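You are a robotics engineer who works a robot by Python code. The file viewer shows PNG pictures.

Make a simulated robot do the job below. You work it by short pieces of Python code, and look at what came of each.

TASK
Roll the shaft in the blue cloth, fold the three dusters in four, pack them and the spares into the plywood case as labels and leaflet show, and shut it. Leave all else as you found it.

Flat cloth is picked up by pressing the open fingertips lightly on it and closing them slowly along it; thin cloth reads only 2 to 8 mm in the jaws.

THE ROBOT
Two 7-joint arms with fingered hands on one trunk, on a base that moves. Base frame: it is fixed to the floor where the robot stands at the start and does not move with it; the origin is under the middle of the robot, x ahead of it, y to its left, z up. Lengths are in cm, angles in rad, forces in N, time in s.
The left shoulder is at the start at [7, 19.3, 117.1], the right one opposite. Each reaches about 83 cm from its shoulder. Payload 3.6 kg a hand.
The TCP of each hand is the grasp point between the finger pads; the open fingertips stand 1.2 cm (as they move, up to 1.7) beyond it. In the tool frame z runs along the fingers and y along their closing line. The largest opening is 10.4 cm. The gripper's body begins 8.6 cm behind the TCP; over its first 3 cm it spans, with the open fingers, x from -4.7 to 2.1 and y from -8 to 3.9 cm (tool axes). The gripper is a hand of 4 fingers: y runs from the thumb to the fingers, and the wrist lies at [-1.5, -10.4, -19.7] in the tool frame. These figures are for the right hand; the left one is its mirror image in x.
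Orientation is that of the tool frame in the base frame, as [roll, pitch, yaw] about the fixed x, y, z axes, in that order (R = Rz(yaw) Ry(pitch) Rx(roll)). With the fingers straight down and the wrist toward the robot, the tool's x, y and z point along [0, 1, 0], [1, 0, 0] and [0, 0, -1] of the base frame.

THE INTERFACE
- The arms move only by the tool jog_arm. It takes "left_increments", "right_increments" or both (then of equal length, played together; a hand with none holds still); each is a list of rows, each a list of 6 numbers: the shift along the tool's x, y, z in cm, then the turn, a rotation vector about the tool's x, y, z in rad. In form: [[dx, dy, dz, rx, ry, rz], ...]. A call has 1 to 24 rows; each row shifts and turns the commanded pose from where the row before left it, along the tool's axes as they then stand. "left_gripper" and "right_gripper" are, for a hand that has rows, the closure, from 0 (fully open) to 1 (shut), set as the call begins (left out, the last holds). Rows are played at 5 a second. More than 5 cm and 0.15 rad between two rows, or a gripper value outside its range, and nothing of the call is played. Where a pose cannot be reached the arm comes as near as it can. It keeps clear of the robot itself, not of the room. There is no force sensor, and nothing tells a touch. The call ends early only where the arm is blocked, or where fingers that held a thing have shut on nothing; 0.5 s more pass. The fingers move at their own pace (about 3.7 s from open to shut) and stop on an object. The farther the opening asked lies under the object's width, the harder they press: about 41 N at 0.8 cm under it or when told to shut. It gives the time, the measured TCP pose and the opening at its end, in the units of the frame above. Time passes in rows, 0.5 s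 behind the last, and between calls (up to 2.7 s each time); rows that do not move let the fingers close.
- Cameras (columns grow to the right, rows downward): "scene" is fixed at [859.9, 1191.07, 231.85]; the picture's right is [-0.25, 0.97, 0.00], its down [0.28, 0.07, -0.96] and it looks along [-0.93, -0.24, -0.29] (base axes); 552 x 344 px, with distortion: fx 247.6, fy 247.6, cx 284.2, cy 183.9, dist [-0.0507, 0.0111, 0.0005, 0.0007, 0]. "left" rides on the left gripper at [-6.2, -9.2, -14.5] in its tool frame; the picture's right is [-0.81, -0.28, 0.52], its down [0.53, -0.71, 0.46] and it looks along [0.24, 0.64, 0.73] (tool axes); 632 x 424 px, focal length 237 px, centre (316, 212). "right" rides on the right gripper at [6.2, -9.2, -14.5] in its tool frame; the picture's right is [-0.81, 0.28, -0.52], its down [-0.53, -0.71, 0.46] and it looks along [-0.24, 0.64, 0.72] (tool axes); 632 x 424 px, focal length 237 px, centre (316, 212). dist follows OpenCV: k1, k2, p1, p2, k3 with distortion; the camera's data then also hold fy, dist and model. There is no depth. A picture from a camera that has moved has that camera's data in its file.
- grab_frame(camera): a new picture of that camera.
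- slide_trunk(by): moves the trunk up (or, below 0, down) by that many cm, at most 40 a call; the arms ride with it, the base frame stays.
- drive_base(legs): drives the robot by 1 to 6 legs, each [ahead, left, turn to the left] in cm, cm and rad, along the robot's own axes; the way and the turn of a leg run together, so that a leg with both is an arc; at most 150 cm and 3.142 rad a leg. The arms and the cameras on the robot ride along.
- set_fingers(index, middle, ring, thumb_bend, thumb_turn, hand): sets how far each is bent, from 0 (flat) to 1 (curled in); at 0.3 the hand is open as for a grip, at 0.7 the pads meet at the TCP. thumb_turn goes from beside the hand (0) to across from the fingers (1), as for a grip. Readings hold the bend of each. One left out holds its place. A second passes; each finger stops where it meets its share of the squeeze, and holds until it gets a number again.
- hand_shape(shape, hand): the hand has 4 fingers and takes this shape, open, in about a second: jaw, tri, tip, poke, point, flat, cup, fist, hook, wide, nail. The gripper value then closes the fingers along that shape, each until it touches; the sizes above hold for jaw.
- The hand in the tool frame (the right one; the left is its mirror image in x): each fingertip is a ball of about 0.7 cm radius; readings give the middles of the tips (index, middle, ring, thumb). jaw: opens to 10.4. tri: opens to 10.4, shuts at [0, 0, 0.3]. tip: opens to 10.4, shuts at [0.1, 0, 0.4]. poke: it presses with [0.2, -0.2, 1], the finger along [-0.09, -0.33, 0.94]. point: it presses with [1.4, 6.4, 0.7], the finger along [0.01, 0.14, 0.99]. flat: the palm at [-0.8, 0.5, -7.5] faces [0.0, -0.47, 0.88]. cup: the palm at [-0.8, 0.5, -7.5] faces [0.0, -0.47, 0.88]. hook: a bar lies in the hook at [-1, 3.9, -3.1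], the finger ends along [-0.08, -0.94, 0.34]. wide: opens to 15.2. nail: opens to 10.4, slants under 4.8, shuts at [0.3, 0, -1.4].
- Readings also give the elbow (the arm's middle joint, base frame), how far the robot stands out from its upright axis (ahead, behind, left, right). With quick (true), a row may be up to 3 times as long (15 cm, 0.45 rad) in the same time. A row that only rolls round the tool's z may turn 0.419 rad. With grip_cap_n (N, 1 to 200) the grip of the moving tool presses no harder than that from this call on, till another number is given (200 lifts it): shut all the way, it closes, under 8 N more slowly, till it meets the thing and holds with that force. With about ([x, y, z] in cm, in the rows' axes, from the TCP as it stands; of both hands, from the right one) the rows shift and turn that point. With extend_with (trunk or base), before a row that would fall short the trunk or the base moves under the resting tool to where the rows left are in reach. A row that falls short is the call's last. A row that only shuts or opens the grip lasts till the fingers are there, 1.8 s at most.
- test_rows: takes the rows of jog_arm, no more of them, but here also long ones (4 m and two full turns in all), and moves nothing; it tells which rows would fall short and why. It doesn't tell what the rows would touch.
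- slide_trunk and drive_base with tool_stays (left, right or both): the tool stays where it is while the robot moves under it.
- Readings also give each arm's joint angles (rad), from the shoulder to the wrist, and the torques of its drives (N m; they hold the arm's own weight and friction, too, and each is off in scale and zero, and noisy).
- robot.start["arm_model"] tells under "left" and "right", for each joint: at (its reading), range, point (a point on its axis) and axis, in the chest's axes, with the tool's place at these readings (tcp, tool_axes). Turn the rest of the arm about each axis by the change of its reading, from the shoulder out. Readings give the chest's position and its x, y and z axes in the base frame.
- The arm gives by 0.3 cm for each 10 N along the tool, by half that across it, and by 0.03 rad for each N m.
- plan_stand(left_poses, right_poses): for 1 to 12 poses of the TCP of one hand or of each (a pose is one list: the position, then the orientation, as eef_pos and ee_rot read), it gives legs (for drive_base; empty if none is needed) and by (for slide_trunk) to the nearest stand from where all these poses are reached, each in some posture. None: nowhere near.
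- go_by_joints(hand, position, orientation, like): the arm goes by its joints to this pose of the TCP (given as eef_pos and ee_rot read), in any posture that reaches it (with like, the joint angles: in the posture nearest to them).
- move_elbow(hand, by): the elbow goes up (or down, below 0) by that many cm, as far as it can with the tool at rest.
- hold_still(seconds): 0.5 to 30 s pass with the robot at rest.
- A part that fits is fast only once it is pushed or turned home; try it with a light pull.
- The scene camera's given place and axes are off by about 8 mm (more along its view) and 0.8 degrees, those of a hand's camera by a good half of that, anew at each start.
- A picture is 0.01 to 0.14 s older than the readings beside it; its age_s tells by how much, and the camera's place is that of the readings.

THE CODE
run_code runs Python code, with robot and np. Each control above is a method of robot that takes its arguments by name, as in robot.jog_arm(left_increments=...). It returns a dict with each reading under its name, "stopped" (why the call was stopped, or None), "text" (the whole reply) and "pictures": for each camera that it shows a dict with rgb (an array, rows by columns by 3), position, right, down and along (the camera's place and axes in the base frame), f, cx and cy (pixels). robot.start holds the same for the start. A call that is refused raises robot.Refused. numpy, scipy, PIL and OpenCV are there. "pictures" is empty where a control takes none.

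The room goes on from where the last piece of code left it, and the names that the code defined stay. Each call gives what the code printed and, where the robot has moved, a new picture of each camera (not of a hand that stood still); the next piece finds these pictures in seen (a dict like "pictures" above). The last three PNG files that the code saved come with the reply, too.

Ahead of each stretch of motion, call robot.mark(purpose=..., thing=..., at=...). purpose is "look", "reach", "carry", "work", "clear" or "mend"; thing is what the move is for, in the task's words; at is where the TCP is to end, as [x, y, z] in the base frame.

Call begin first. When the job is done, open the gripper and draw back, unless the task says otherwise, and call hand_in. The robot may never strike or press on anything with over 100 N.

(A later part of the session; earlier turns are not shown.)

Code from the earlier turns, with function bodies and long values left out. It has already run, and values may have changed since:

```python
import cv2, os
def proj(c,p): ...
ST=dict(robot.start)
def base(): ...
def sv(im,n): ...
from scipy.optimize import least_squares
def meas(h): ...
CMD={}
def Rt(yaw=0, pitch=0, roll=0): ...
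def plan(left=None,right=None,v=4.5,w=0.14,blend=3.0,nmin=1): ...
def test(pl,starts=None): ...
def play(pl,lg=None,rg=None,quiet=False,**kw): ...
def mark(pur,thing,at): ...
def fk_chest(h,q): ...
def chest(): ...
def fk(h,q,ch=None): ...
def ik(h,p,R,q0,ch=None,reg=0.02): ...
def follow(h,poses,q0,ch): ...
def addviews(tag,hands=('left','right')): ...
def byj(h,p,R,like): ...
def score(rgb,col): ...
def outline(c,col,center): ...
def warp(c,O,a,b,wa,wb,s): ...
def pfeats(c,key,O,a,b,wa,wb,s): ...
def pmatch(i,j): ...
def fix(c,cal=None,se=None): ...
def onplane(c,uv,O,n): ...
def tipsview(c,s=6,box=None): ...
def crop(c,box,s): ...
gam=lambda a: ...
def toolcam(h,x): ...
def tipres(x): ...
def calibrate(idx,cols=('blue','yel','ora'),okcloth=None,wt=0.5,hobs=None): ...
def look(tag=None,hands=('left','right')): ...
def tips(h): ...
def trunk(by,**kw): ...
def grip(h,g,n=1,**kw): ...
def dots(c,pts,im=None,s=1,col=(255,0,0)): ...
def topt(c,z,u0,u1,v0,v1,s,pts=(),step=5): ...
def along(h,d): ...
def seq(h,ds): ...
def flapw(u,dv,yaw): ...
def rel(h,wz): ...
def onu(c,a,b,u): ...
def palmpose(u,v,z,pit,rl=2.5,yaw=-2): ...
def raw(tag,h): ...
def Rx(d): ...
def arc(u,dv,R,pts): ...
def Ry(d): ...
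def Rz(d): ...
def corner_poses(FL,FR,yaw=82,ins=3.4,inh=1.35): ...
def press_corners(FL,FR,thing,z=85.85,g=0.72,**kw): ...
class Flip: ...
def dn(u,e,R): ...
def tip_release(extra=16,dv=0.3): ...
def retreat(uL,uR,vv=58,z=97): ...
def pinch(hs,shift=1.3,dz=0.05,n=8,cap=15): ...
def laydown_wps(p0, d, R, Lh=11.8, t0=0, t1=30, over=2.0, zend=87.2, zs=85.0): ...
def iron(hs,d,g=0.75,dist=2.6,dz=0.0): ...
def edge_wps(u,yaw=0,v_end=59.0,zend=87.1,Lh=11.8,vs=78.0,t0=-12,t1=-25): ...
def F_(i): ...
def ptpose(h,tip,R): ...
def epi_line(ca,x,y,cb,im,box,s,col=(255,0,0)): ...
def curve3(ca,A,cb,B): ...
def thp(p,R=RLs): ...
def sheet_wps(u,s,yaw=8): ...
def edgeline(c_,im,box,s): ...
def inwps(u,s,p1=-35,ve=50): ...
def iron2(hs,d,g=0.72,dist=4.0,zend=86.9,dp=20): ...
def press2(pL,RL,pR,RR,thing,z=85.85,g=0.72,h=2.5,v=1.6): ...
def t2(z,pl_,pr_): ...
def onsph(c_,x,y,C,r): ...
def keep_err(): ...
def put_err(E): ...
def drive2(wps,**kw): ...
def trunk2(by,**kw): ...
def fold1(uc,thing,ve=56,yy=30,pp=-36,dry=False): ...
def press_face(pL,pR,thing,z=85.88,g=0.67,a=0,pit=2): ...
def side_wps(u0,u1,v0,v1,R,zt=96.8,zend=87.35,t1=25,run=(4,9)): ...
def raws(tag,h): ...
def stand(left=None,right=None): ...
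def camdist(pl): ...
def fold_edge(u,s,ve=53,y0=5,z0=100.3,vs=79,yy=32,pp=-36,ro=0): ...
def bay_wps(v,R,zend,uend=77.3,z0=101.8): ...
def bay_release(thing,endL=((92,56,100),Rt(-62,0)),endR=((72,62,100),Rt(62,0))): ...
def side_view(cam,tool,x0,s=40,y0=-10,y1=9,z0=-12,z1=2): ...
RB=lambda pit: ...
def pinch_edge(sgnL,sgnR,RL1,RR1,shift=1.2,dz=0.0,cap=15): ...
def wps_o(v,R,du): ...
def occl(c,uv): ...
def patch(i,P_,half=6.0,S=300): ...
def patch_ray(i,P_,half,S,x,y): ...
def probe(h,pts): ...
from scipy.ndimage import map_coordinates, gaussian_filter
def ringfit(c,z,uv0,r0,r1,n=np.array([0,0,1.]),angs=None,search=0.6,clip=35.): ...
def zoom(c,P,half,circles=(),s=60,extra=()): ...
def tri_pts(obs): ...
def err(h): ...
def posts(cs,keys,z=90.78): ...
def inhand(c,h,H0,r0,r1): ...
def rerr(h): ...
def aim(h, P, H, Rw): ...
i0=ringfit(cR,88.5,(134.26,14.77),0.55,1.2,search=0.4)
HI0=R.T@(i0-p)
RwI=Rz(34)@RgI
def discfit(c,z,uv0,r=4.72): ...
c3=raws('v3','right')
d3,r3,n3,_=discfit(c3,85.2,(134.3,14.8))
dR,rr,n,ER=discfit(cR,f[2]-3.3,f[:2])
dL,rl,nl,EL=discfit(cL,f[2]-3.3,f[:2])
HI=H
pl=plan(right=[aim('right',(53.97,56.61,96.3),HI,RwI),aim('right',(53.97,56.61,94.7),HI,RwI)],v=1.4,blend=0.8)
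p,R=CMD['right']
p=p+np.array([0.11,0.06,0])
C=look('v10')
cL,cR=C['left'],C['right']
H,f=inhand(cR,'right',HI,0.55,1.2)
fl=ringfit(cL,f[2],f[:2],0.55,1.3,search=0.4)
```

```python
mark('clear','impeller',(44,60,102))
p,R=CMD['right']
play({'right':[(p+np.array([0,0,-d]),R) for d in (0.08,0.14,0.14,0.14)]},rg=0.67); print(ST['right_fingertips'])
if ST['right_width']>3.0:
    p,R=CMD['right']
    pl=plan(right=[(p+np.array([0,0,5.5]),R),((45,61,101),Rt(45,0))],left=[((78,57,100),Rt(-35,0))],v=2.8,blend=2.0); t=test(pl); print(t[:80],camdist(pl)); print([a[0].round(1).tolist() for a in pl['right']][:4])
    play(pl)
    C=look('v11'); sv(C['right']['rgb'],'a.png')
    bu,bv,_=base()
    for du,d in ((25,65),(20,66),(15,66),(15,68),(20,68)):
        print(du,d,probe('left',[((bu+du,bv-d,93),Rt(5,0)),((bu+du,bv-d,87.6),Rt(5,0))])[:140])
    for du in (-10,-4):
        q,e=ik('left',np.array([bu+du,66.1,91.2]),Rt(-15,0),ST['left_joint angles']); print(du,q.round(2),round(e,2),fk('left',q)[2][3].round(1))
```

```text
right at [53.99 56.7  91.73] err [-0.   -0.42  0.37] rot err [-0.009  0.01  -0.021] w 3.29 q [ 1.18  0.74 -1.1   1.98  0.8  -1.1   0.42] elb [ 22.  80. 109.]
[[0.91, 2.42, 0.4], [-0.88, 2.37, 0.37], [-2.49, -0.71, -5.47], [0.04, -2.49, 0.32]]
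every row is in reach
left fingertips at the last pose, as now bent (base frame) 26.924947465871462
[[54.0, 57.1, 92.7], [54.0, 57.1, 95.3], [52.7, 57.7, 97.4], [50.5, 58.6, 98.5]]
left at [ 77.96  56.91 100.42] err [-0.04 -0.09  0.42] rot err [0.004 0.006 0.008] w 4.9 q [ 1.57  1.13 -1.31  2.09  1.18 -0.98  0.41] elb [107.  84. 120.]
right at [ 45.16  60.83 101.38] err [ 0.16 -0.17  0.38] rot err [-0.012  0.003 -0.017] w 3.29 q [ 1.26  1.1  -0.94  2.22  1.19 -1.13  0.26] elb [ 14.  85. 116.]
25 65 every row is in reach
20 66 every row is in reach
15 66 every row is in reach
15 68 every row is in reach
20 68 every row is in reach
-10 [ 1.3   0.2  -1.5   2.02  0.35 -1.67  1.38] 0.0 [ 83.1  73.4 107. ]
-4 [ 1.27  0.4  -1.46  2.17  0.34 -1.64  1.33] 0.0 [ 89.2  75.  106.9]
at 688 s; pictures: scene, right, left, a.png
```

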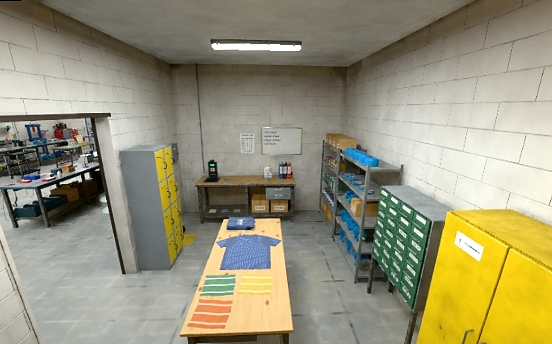

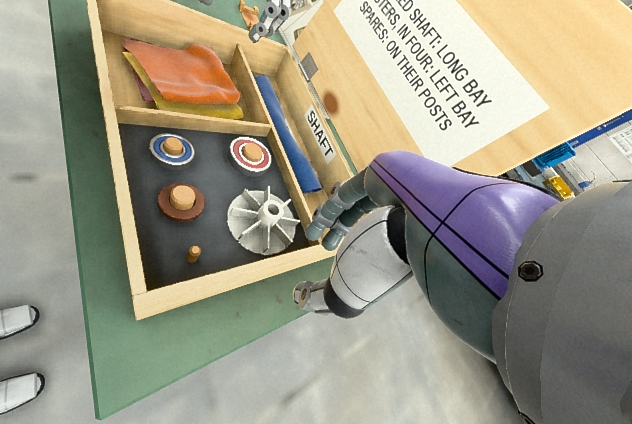

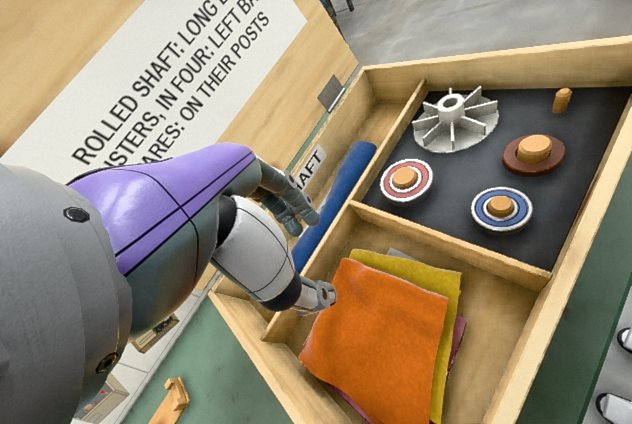

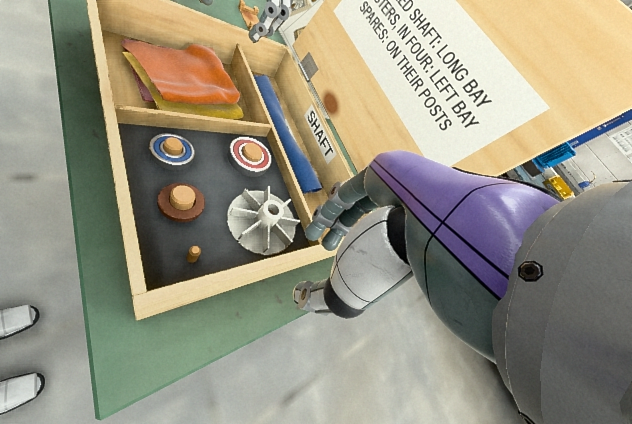

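```python
mark('reach','brass nut',(130,28.5,87.3))
drive2([(110,95.5,-90)])
pl=plan(left=[((130.2,34,96),Rt(-10,0)),((130.1,28.9,92.5),Rt(-5,0))],v=3.6); t=test(pl); print(t[:200],camdist({'left':pl['left'],'right':[CMD['right']]*len(pl['left'])}))
if t.startswith('every'):
    play(pl,lg=0.6)
    C=look('w1'); cL,cR=C['left'],C['right']; sv(cL['rgb'],'a.png')
    nL=ringfit(cL,88.05,(130.03,28.54),0.4,1.0,search=0.5); nR=ringfit(cR,88.05,(130.03,28.54),0.4,1.0,search=0.5); print(nL,nR,tri_pts([(cL,nL),(cR,nR)]))
    sv(np.hstack([zoom(cL,nL,3,(0.62,1.05),80),zoom(cR,nR,3,(0.62,1.05),80)]),'b.png'); sv(crop(cL,(300,230,380,310),10),'c.png')
```

```text
base [110.   94.7 -90.2]
left at [127.17  48.37 100.39] err [-0.05 -0.09  0.42] rot err [0.004 0.006 0.008] w 4.9 q [ 1.57  1.13 -1.31  2.09  1.18 -0.98  0.41] elb [156.  75. 120.]
right at [ 94.38  52.44 101.4 ] err [ 0.16 -0.17  0.38] rot err [-0.012  0.003 -0.017] w 3.29 q [ 1.26  1.1  -0.94  2.22  1.19 -1.13  0.26] elb [ 64.  77. 116.]
every row is in reach
left fingertips at the last pose, as now bent (base frame): [[113.6, 66.3, 92.4], [115.3, 66.8, 92.4], [115.9, 71.0, 98.3], [112.8, 72.9, 92.6]] 35.53572048534376
left at [130.12  28.89  92.88] err [ 0.02 -0.01  0.38] rot err [0.004 0.005 0.009] w 4.2 q [ 1.55  0.63 -1.32  1.2   0.95 -0.93  0.59] elb [145.  65. 116.]
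[130.2040704  28.7023008  88.05     ] [130.2810798   28.46818117  88.05      ] (array([130.13,  28.7 ,  88.17]), [0.07, 0.07])
at 695 s; pictures: scene, right, left, a.png, b.png, c.png
```

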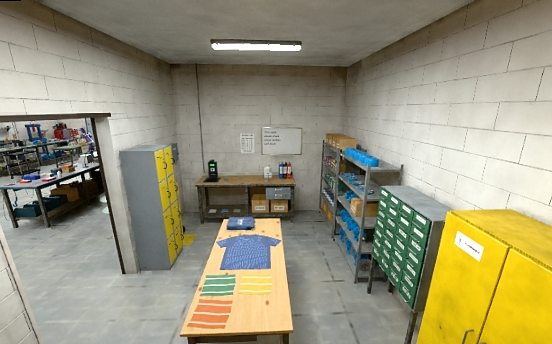

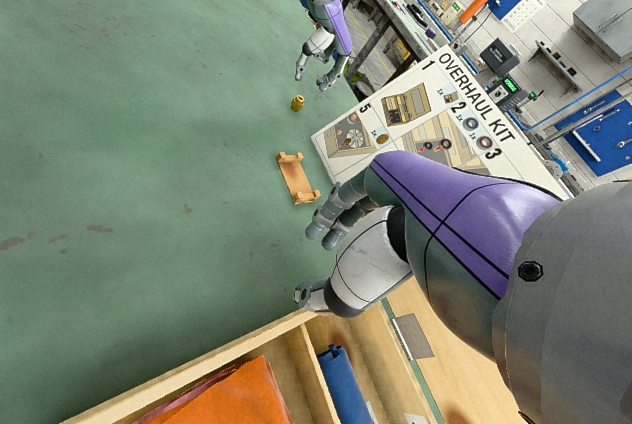

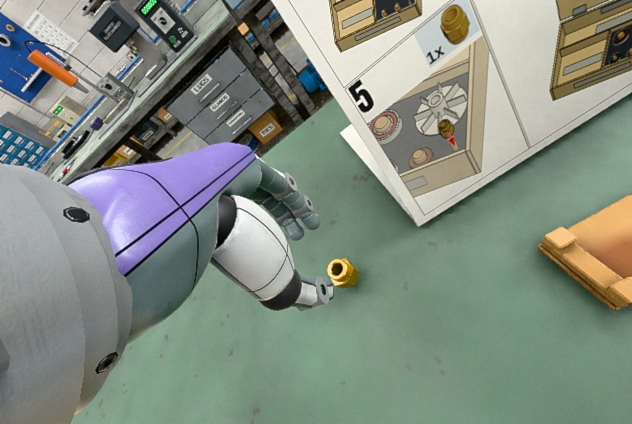

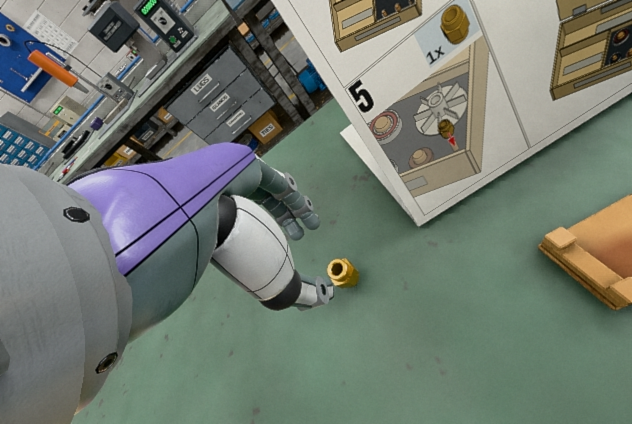

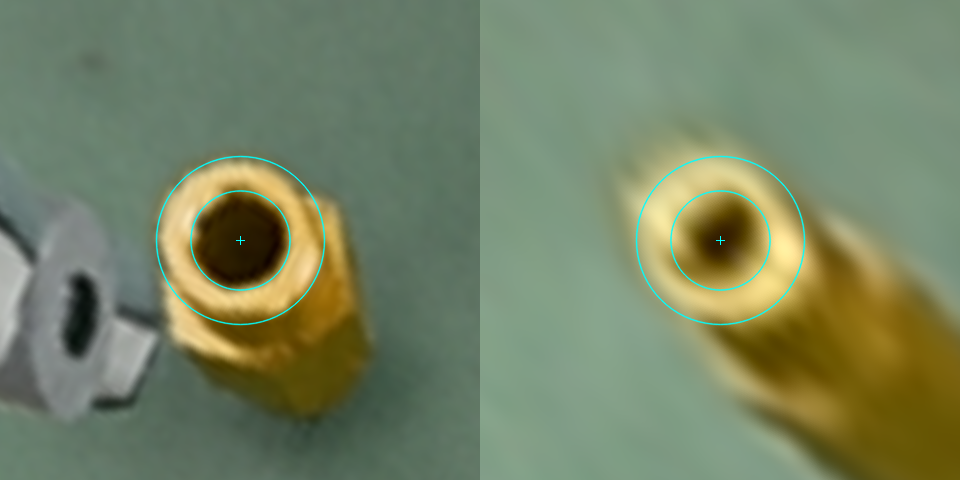

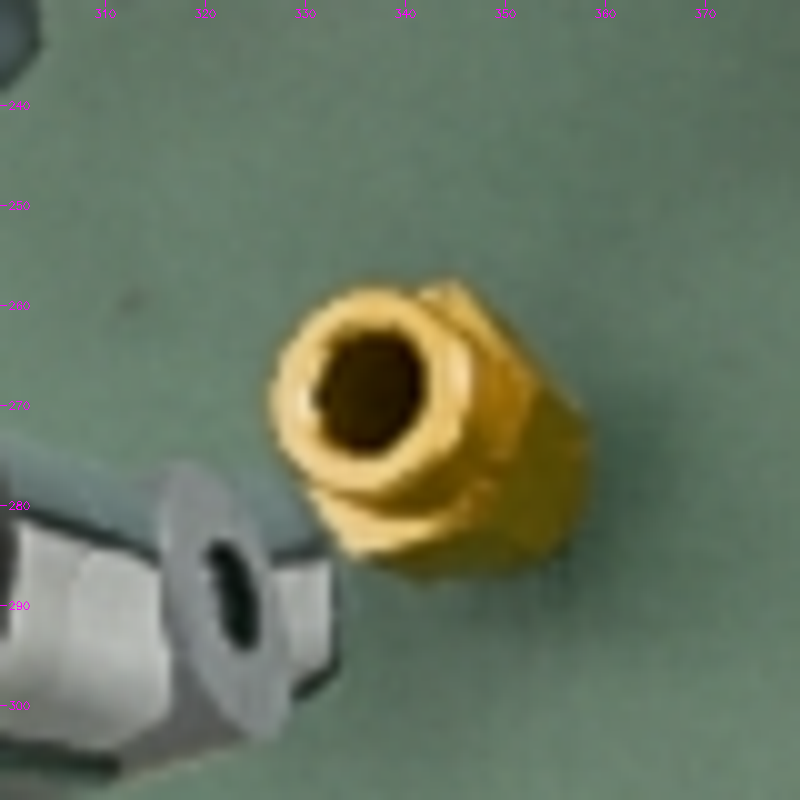

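```python
sv(np.hstack([crop(cL,(420,0,490,70),8),crop(cL,(400,90,470,160),8)]),'c.png')
RwN=Rt(-16,0); Hn=np.array([0,0.1,0])
pl=plan(left=[aim('left',(130.18,28.72,90.0),Hn,RwN),aim('left',(130.18,28.72,87.25),Hn,RwN)],v=1.6,blend=0.8); t=test(pl); print(t[:100])
if t.startswith('every'):
    play(pl,lg=0.63); print(tips('left').round(2))
    C=look('w2'); cL=C['left']; n1=ringfit(cL,88.1,(130.18,28.72),0.4,1.0,search=0.4); print(n1)
    if np.linalg.norm(n1[:2]-meas('left')[0][:2])<0.35:
        grip('left',1.0,grip_cap_n=8)
        C=look('w3'); cL=C['left']; n0=ringfit(cL,88.1,n1[:2],0.4,1.0,search=0.4); p,R=meas('left'); HN0=R.T@(n0-p); RgN=R; print(n0,HN0)
    sv(crop(cL,(260,200,370,310),9),'a.png'); sv(crop(C['right'],(270,60,340,130),10),'b.png')
```

```text
every row is in reach
left fingertips at the last pose, as now bent (base frame): [[113.0, 66.8, 86.
left at [130.14  28.77  87.28] err [-0.05 -0.06  0.41] rot err [0.003 0.007 0.014] w 3.94 q [ 1.48  0.58 -1.34  1.02  1.13 -0.73  0.23] elb [144.  65. 114.]
[[128.7   26.51  86.88]
 [130.27  25.87  86.85]
 [132.74  28.76  92.76]
 [130.87  31.44  87.  ]]
[130.09822648  28.7489033   88.1       ]
left at [130.13  28.8   87.25] err [-0.06 -0.02  0.38] rot err [0.003 0.007 0.014] w 1.38 q [ 1.48  0.58 -1.34  1.02  1.13 -0.73  0.23] elb [144.  65. 114.]
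[[-0.88, 0.95, 0.4], [0.92, 1.43, 0.47], [2.56, -0.67, -6.03], [0.03, -1.74, 0.3]] [0.68, 0.64, 0.98, 0.63, 1.0]
[130.44669089  28.83339159  88.1       ] [ 0.29798264 -0.11326174 -0.85077913]
at 698 s; pictures: scene, left, c.png, a.png, b.png
```

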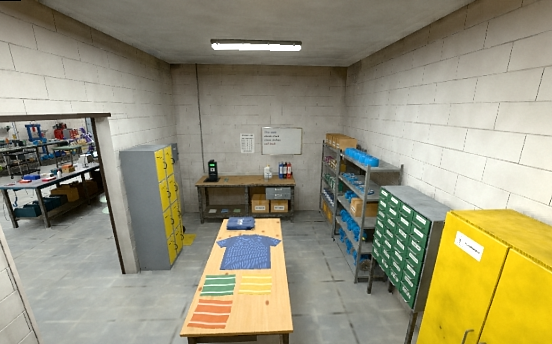

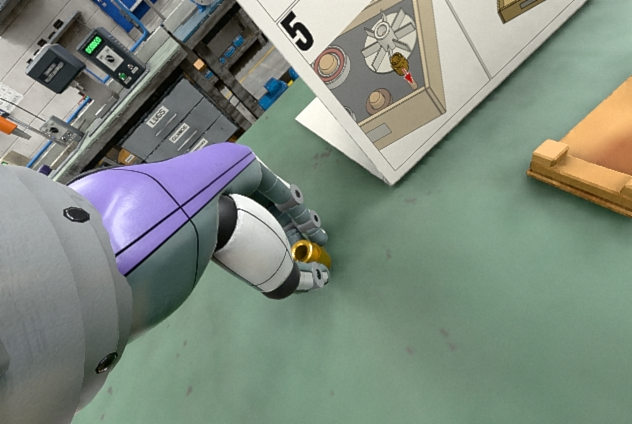

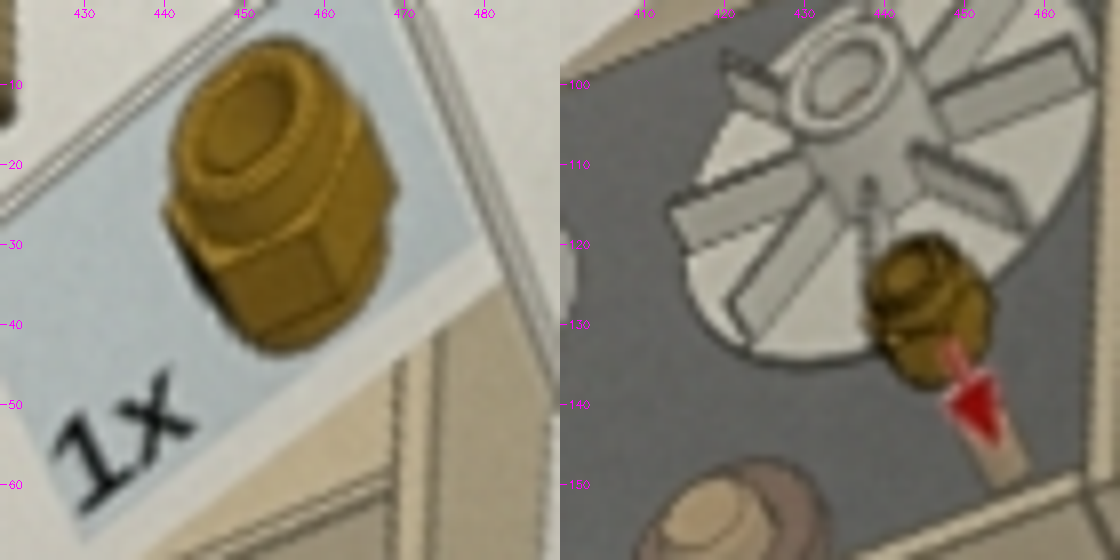

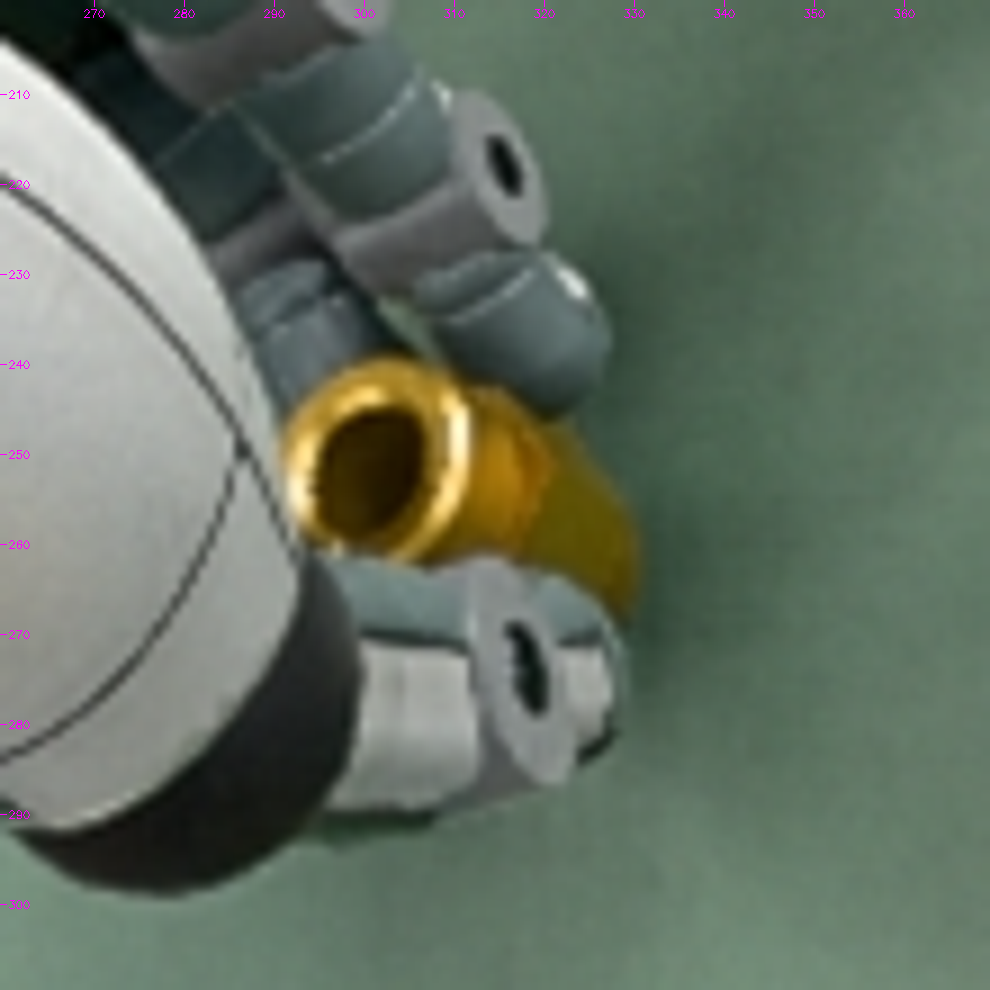

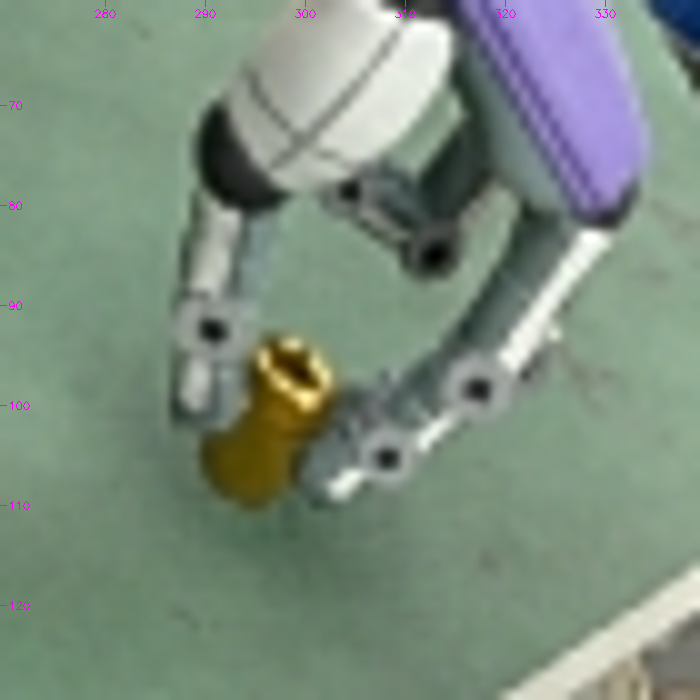

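```python
mark('carry','brass nut',(51.5,66.1,90.8))
p,R=CMD['left']
pl=plan(left=[(p+np.array([0,0,4.5]),R),((122,42,98.5),R),((116,52,99),R)],v=3.0,blend=2.0); t=test(pl); print(t[:80],camdist({'left':pl['left'],'right':[CMD['right']]*len(pl['left'])}))
play(pl); print(ST['left_fingertips'])
C=look('w4'); cL,cR=C['left'],C['right']
H,f=inhand(cL,'left',HN0,0.4,1.0); print(H,f)
uv=proj(cR,f[None])[0].astype(int); print(uv)
sv(crop(cL,(260,200,370,310),9),'a.png'); sv(crop(cR,(uv[0]-40,max(0,uv[1]-30),uv[0]+40,max(0,uv[1]-30)+80),10),'b.png')
```

```text
every row is in reach
left fingertips at the last pose, as now bent (base frame) 20.5196224356981
left at [115.75  51.85  99.47] err [-0.25 -0.15  0.47] rot err [0.001 0.008 0.014] w 1.48 q [ 1.53  0.76 -1.36  2.26  0.72 -1.45  1.19] elb [148.  67. 116.]
[[-0.88, 0.95, 0.4], [0.78, 1.55, 0.33], [2.52, -0.39, -6.59], [-0.06, -1.69, 0.31]]
[ 0.27032867 -0.02486328 -0.85040624] [116.01666745  51.80470185 100.31976907]
[231  68]
at 701 s; pictures: scene, left, a.png, b.png
```

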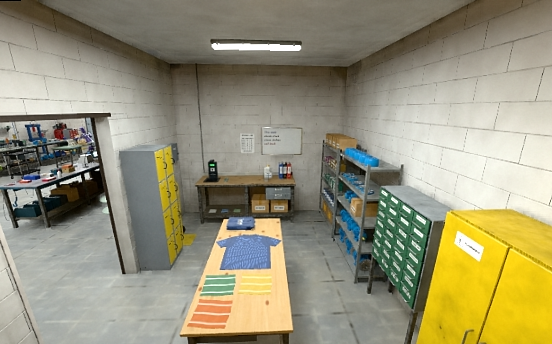

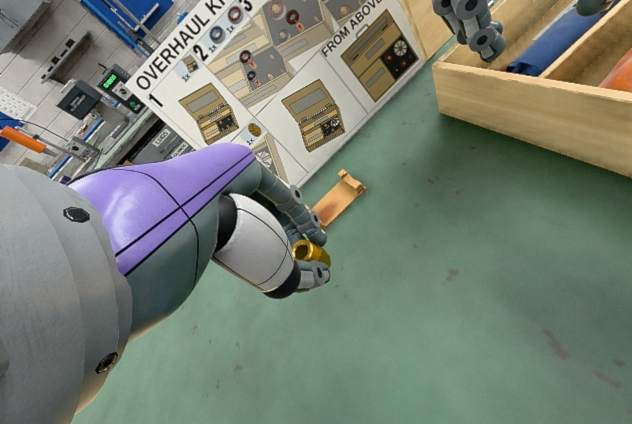

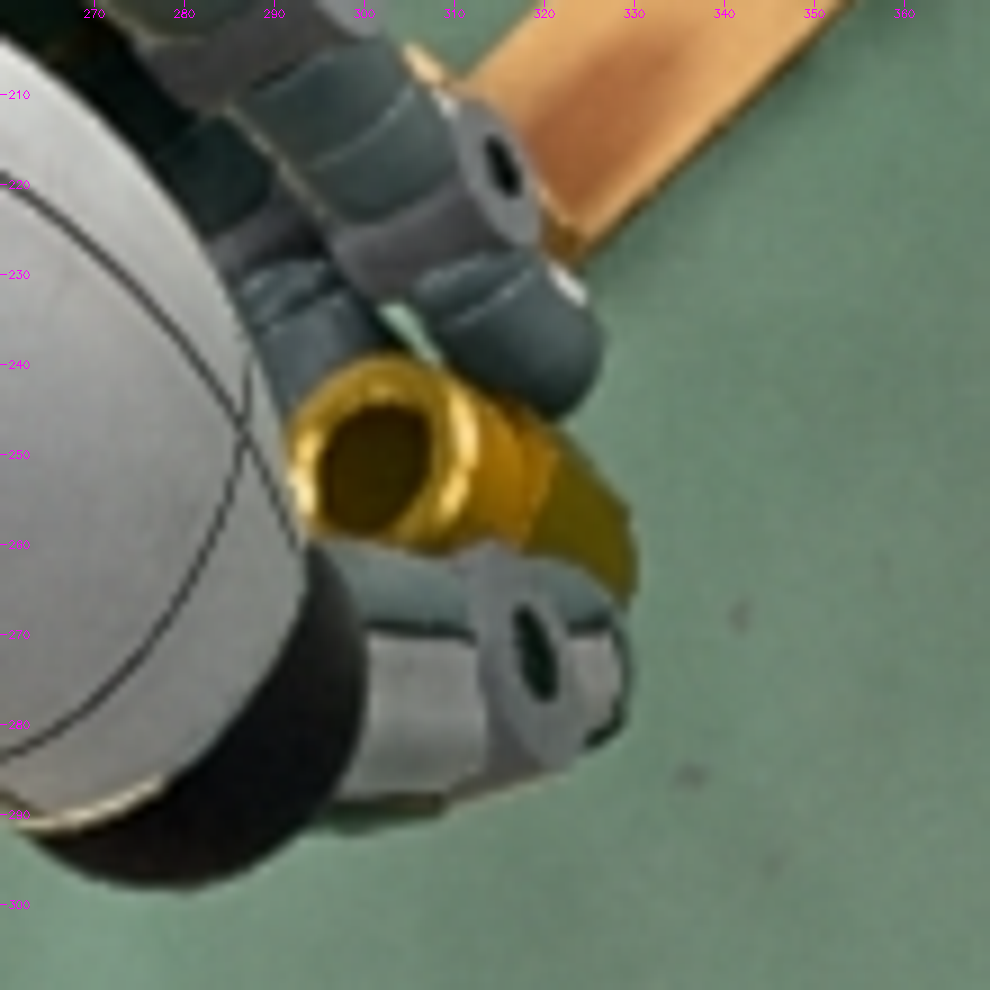

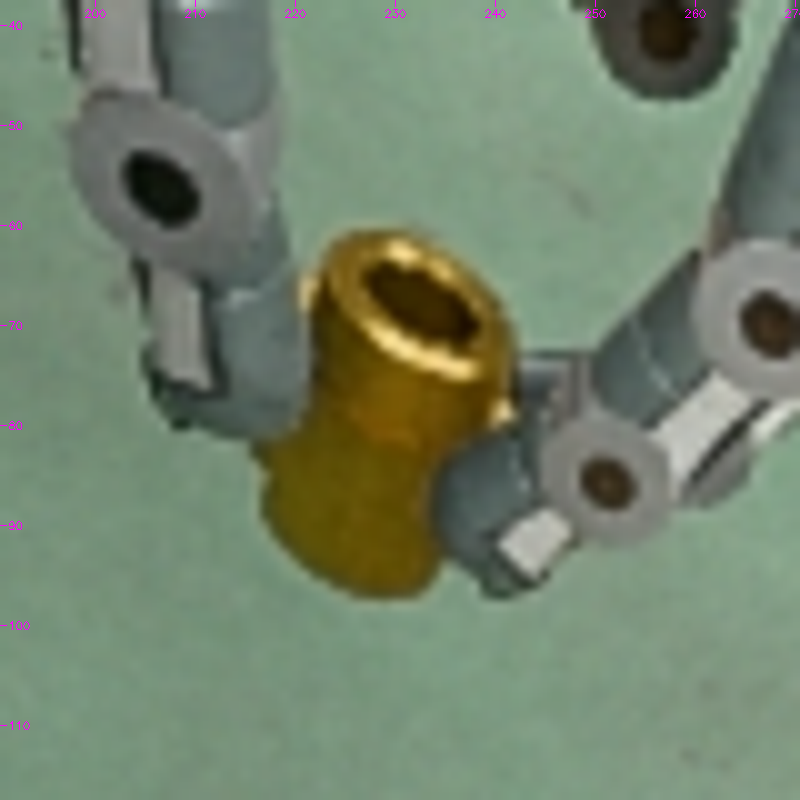

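```python
def ov(c,circs,box,s):
    im=crop(c,box,s)
    for P,r,col in circs:
        th=np.linspace(0,2*np.pi,60); uv=proj(c,np.array(P)+r*np.stack([np.cos(th),np.sin(th),0*th],1))
        pts=((uv-np.array(box[:2])+0.5)*s*16).astype(np.int32); cv2.polylines(im,[pts],True,col,1,cv2.LINE_AA,4)
    return im
def nutov(c,T,B,s=9,half=28):
    uv=proj(c,((np.array(T)+B)/2)[None])[0].astype(int); box=(uv[0]-half,uv[1]-half,uv[0]+half,uv[1]+half)
    return ov(c,[(T,1.03,(0,255,255)),(T,0.62,(0,255,255)),(B,1.03,(255,0,255))],box,s)
fr=ringfit(cR,f[2],f[:2],0.4,1.0,search=0.3); T,e=tri_pts([(cL,f),(cR,fr)]); print(f,fr,T,e)
c2=raws('w2','left')
sv(np.hstack([nutov(c2,n1,n1-[0,0,3.1]),nutov(cL,T,T-[0,0,3.1]),nutov(cR,T,T-[0,0,3.1])]),'a.png')
```

```text
[116.01666745  51.80470185 100.31976907] [116.21466033  51.54042711 100.31976907] [116.02  51.72 100.38] [0.1, 0.1]
at 701 s; pictures: a.png
```

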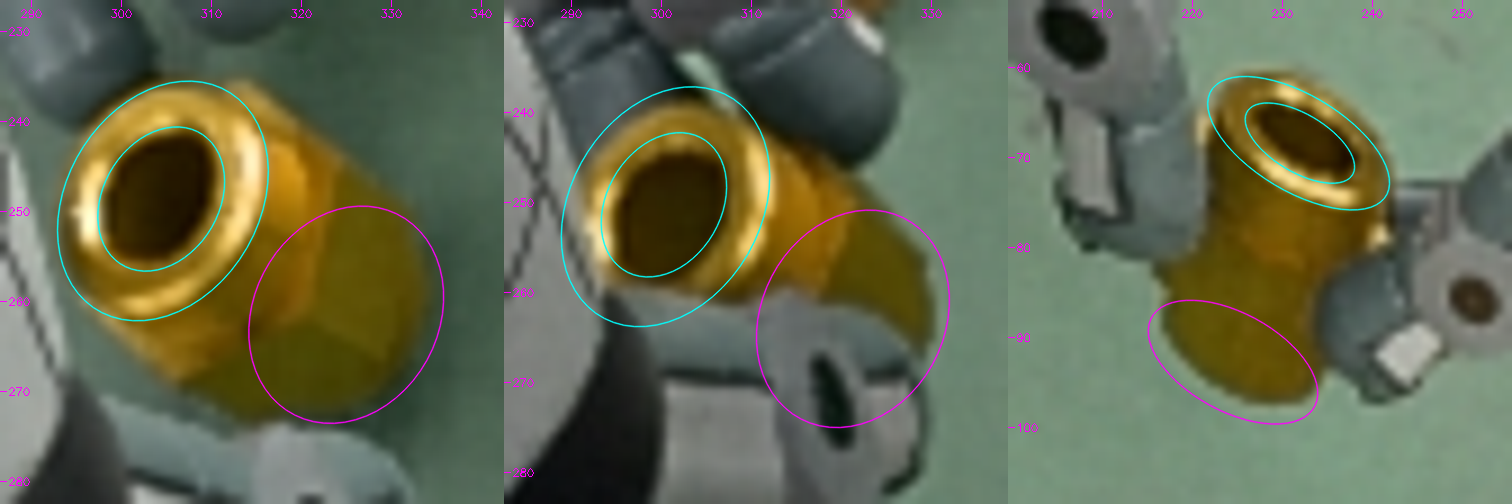

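```python
HN=H
drive2([(58,103.5,-90)])
RwN=RgN
pl=plan(left=[aim('left',(51.48,66.08,98.3),HN,RwN)],right=[((36,62,99),Rt(52,0))],v=3.0); t=test(pl); print(t[:200],camdist(pl))
if t.startswith('every'):
    play(pl); C=look('w5'); cL,cR=C['left'],C['right']; sv(cL['rgb'],'a.png'); sv(cR['rgb'],'b.png')
    fs=[ringfit(c,90.76,(51.48,66.08),0.1,0.52,search=0.3,clip=20.) for c in (cL,cR)]; print(fs,tri_pts([(cL,fs[0]),(cR,fs[1])]))
    H,f=inhand(cL,'left',HN,0.4,1.0); fr=ringfit(cR,f[2],f[:2],0.4,1.0,search=0.3); print(H,f,fr,tri_pts([(cL,f),(cR,fr)]))
    sv(np.hstack([zoom(cL,fs[0],2.0,(0.33,0.5),80),zoom(cR,fs[1],2.0,(0.33,0.5),80),zoom(cL,f,2.0,(0.6,0.98),80),zoom(cR,fr,2.0,(0.6,0.98),80)]),'c.png')
```

```text
base [ 57.8 104.2 -89.5]
left at [64.3  60.59 99.51] err [-0.25 -0.15  0.47] rot err [0.001 0.008 0.014] w 1.57 q [ 1.53  0.76 -1.35  2.26  0.72 -1.45  1.18] elb [ 97.  76. 116.]
right at [ 42.77  61.03 101.38] err [ 0.01 -0.16  0.36] rot err [-0.01   0.001 -0.017] w 3.29 q [ 1.26  1.1  -0.94  2.22  1.19 -1.13  0.26] elb [ 12.  85. 116.]
every row is in reach
left fingertips at the last pose, as now bent (base frame): [[26.1, 78.1, 97.2], [27.8, 77.6, 97.2], [29.3, 79.6, 104.1], [26.7, 80.7, 97.2]]
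right fingertips at the last pose, a 16.215416760918558
left at [51.11 65.95 97.49] err [-0.36 -0.33  0.51] rot err [0.002 0.007 0.014] w 1.51 q [ 1.5   0.3  -1.47  2.18  0.57 -1.71  1.43] elb [ 84.  71. 112.]
right at [36.02 61.94 99.29] err [ 0.02 -0.06  0.29] rot err [-0.012  0.001 -0.016] w 3.29 q [ 1.15  1.31 -0.91  2.13  1.46 -0.94 -0.16] elb [  9.  90. 119.]
[array([51.44334288, 66.13896219, 90.76      ]), array([51.52970394, 66.03254708, 90.76      ])] (array([51.46, 66.1 , 90.8 ]), [0.06, 0.06])
[ 0.4261232  -0.01754647 -0.85071485] [51.52380201 65.85608709 98.33985368] [51.66430633 65.64516363 98.33985368] (array([51.57, 65.74, 98.33]), [0.09, 0.09])
at 708 s; pictures: scene, right, left, a.png, b.png, c.png
```

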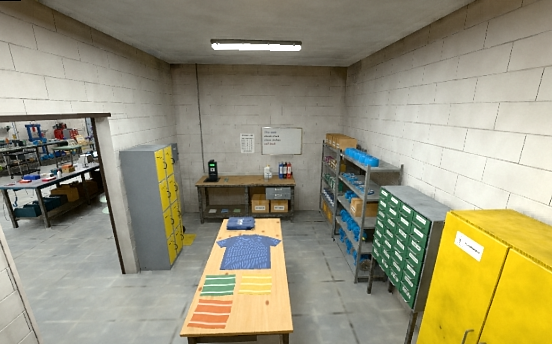

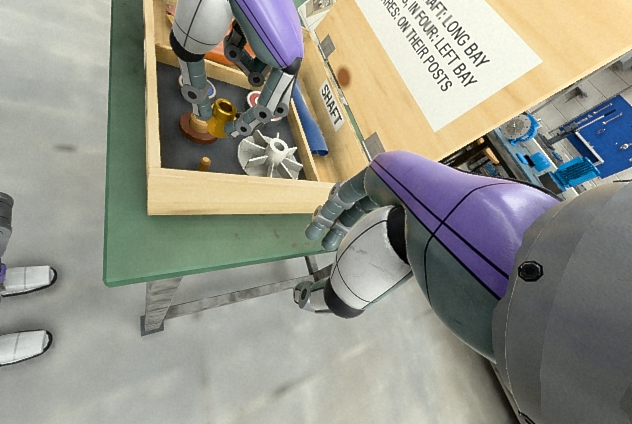

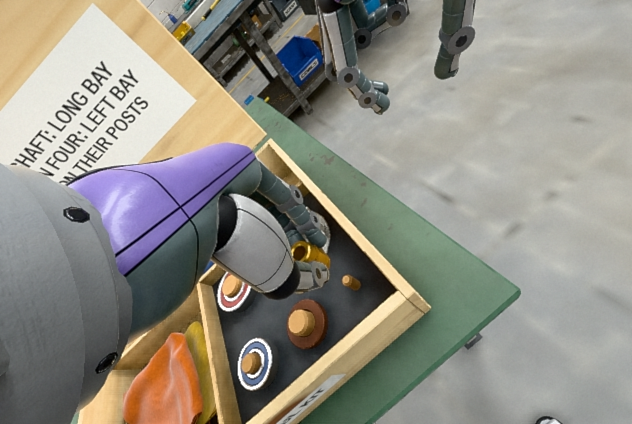

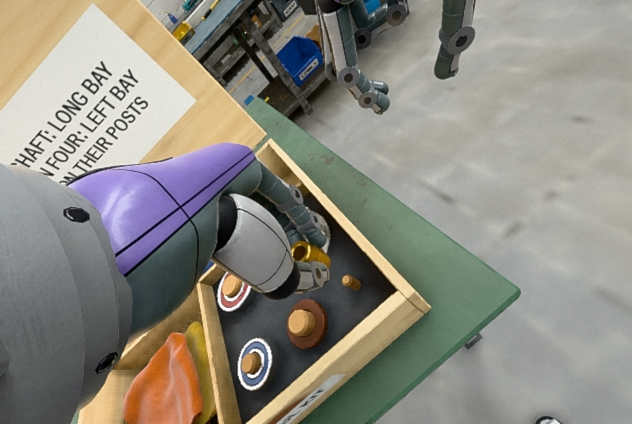

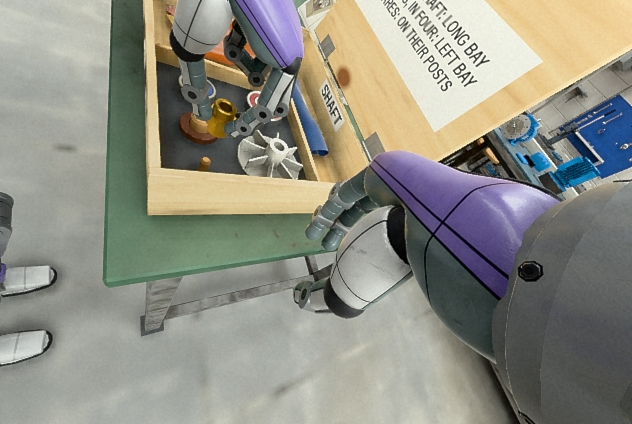

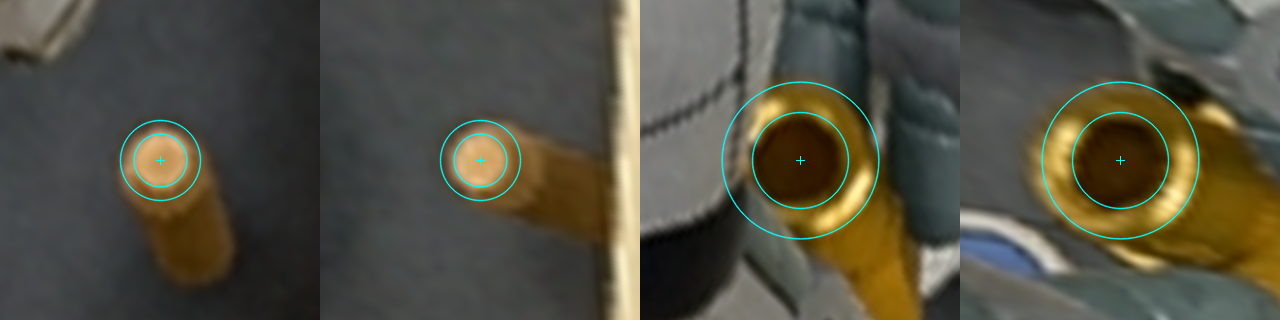

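```python
T=tri_pts([(cL,f),(cR,fr)])[0]; print(ST['left_fingertips'])
sv(np.hstack([nutov(cL,f,f-[0,0,3.1],10,30),nutov(cR,fr,fr-[0,0,3.1],10,30)]),'a.png')
```

```text
[[-0.9, 0.97, 0.25], [0.84, 1.49, 0.43], [2.52, -0.39, -6.59], [-0.03, -1.72, 0.31]]
at 708 s; pictures: a.png
```

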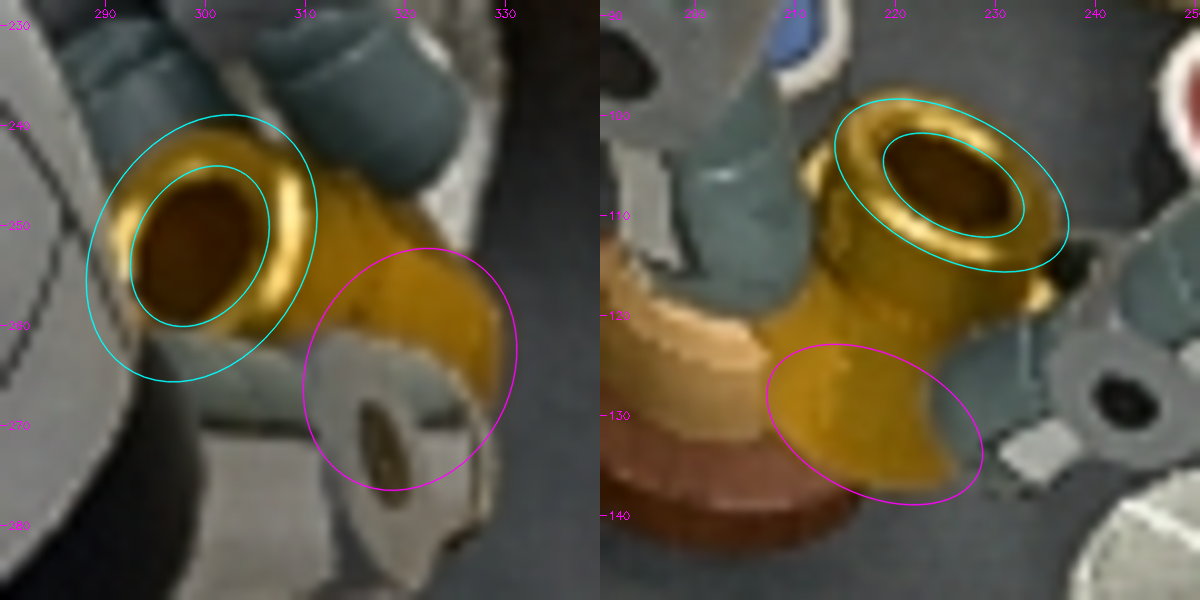

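```python
HN=H; p,R=CMD['left']; d=np.array([-0.11,0.36,0])
play({'left':[(p+d*k+np.array([0,0,-z]),R) for k,z in ((0.3,0.5),(0.7,1.6),(1,2.8),(1,3.7),(1,4.05))]})
C=look('w6'); cL,cR=C['left'],C['right']
H,f=inhand(cL,'left',HN,0.4,1.0); fr=ringfit(cR,f[2],f[:2],0.4,1.0,search=0.3); print(H,f,fr,tri_pts([(cL,f),(cR,fr)]),'post',fs)
sv(np.hstack([nutov(cL,f,f-[0,0,3.1],8,36),nutov(cR,fr,fr-[0,0,3.1],8,36)]),'a.png')
```

```text
left at [50.99 66.3  93.48] err [-0.36 -0.34  0.55] rot err [0.005 0.009 0.012] w 1.51 q [ 1.43  0.3  -1.54  2.14  0.46 -1.65  1.44] elb [ 84.  72. 110.]
[ 0.43667193 -0.00578741 -0.85077577] [51.41812753 66.18479354 94.32903042] [51.60424008 65.94455147 94.32903042] (array([51.5 , 66.04, 94.31]), [0.12, 0.12]) post [array([51.44334288, 66.13896219, 90.76      ]), array([51.52970394, 66.03254708, 90.76      ])]
at 709 s; pictures: scene, left, a.png
```

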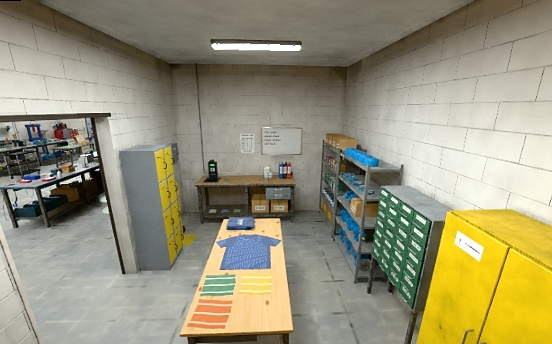

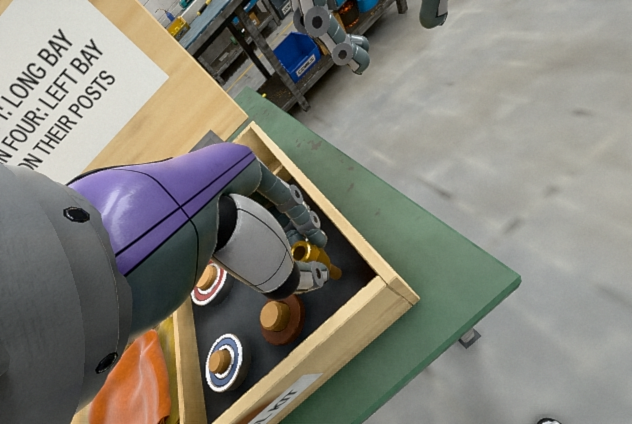

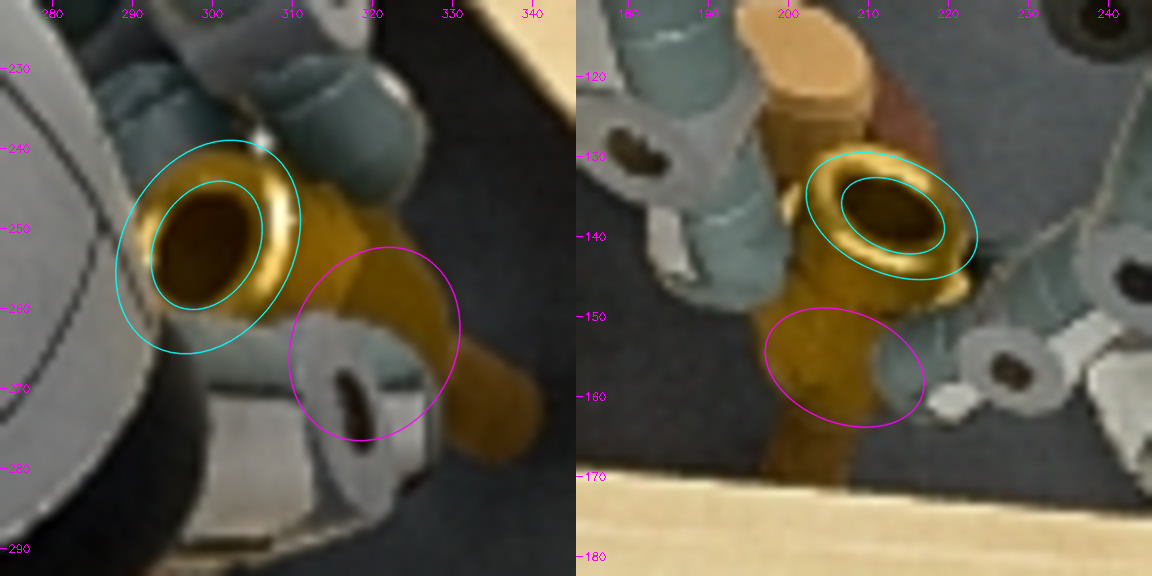

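```python
HN=H; p,R=CMD['left']; pm,Rm=meas('left'); q=pm+Rm@HN; off=pm-q
rows=[]
for a,z in ((4,0),(8,0.05),(10,0.15),(10,0.35),(10,0.6),(10,0.9),(10,1.25),(10,1.7),(10,2.2),(10,2.62)):
    rows.append((p+(Rz(a)@off-off)+np.array([-0.01,0.07,-z]),Rz(a)@R))
pl={'left':rows}; t=test(pl); print(t[:200])
if t.startswith('every'):
    play(pl); print(ST['left_fingertips'])
    C=look('w7'); cL,cR=C['left'],C['right']
    H,f=inhand(cL,'left',HN,0.4,1.0); fr=ringfit(cR,f[2],f[:2],0.4,1.0,search=0.3); print(H,f,fr,tri_pts([(cL,f),(cR,fr)]))
    sv(np.hstack([nutov(cL,f,f-[0,0,3.1],8,36),nutov(cR,fr,fr-[0,0,3.1],8,36)]),'a.png')
```

```text
every row is in reach
left fingertips at the last pose, as now bent (base frame): [[26.0, 78.2, 90.6], [27.8, 78.0, 90.5], [28.9, 80.2, 97.5], [26.2, 80.9, 90.6]]
left at [50.95 66.26 90.89] err [-0.38 -0.37  0.58] rot err [0.    0.003 0.014] w 1.48 q [ 1.36  0.25 -1.58  2.06  0.38 -1.74  1.58] elb [ 82.  73. 109.]
[[-0.9, 0.97, 0.25], [0.84, 1.49, 0.43], [2.52, -0.39, -6.59], [-0.03, -1.72, 0.31]]
[ 0.41774072 -0.01861541 -0.85083779] [51.36382858 66.2403576  91.74207953] [50.76862964 66.41611873 91.74207953] (array([51.34, 66.16, 91.34]), [0.23, 0.23])
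at 712 s; pictures: scene, left, a.png
```

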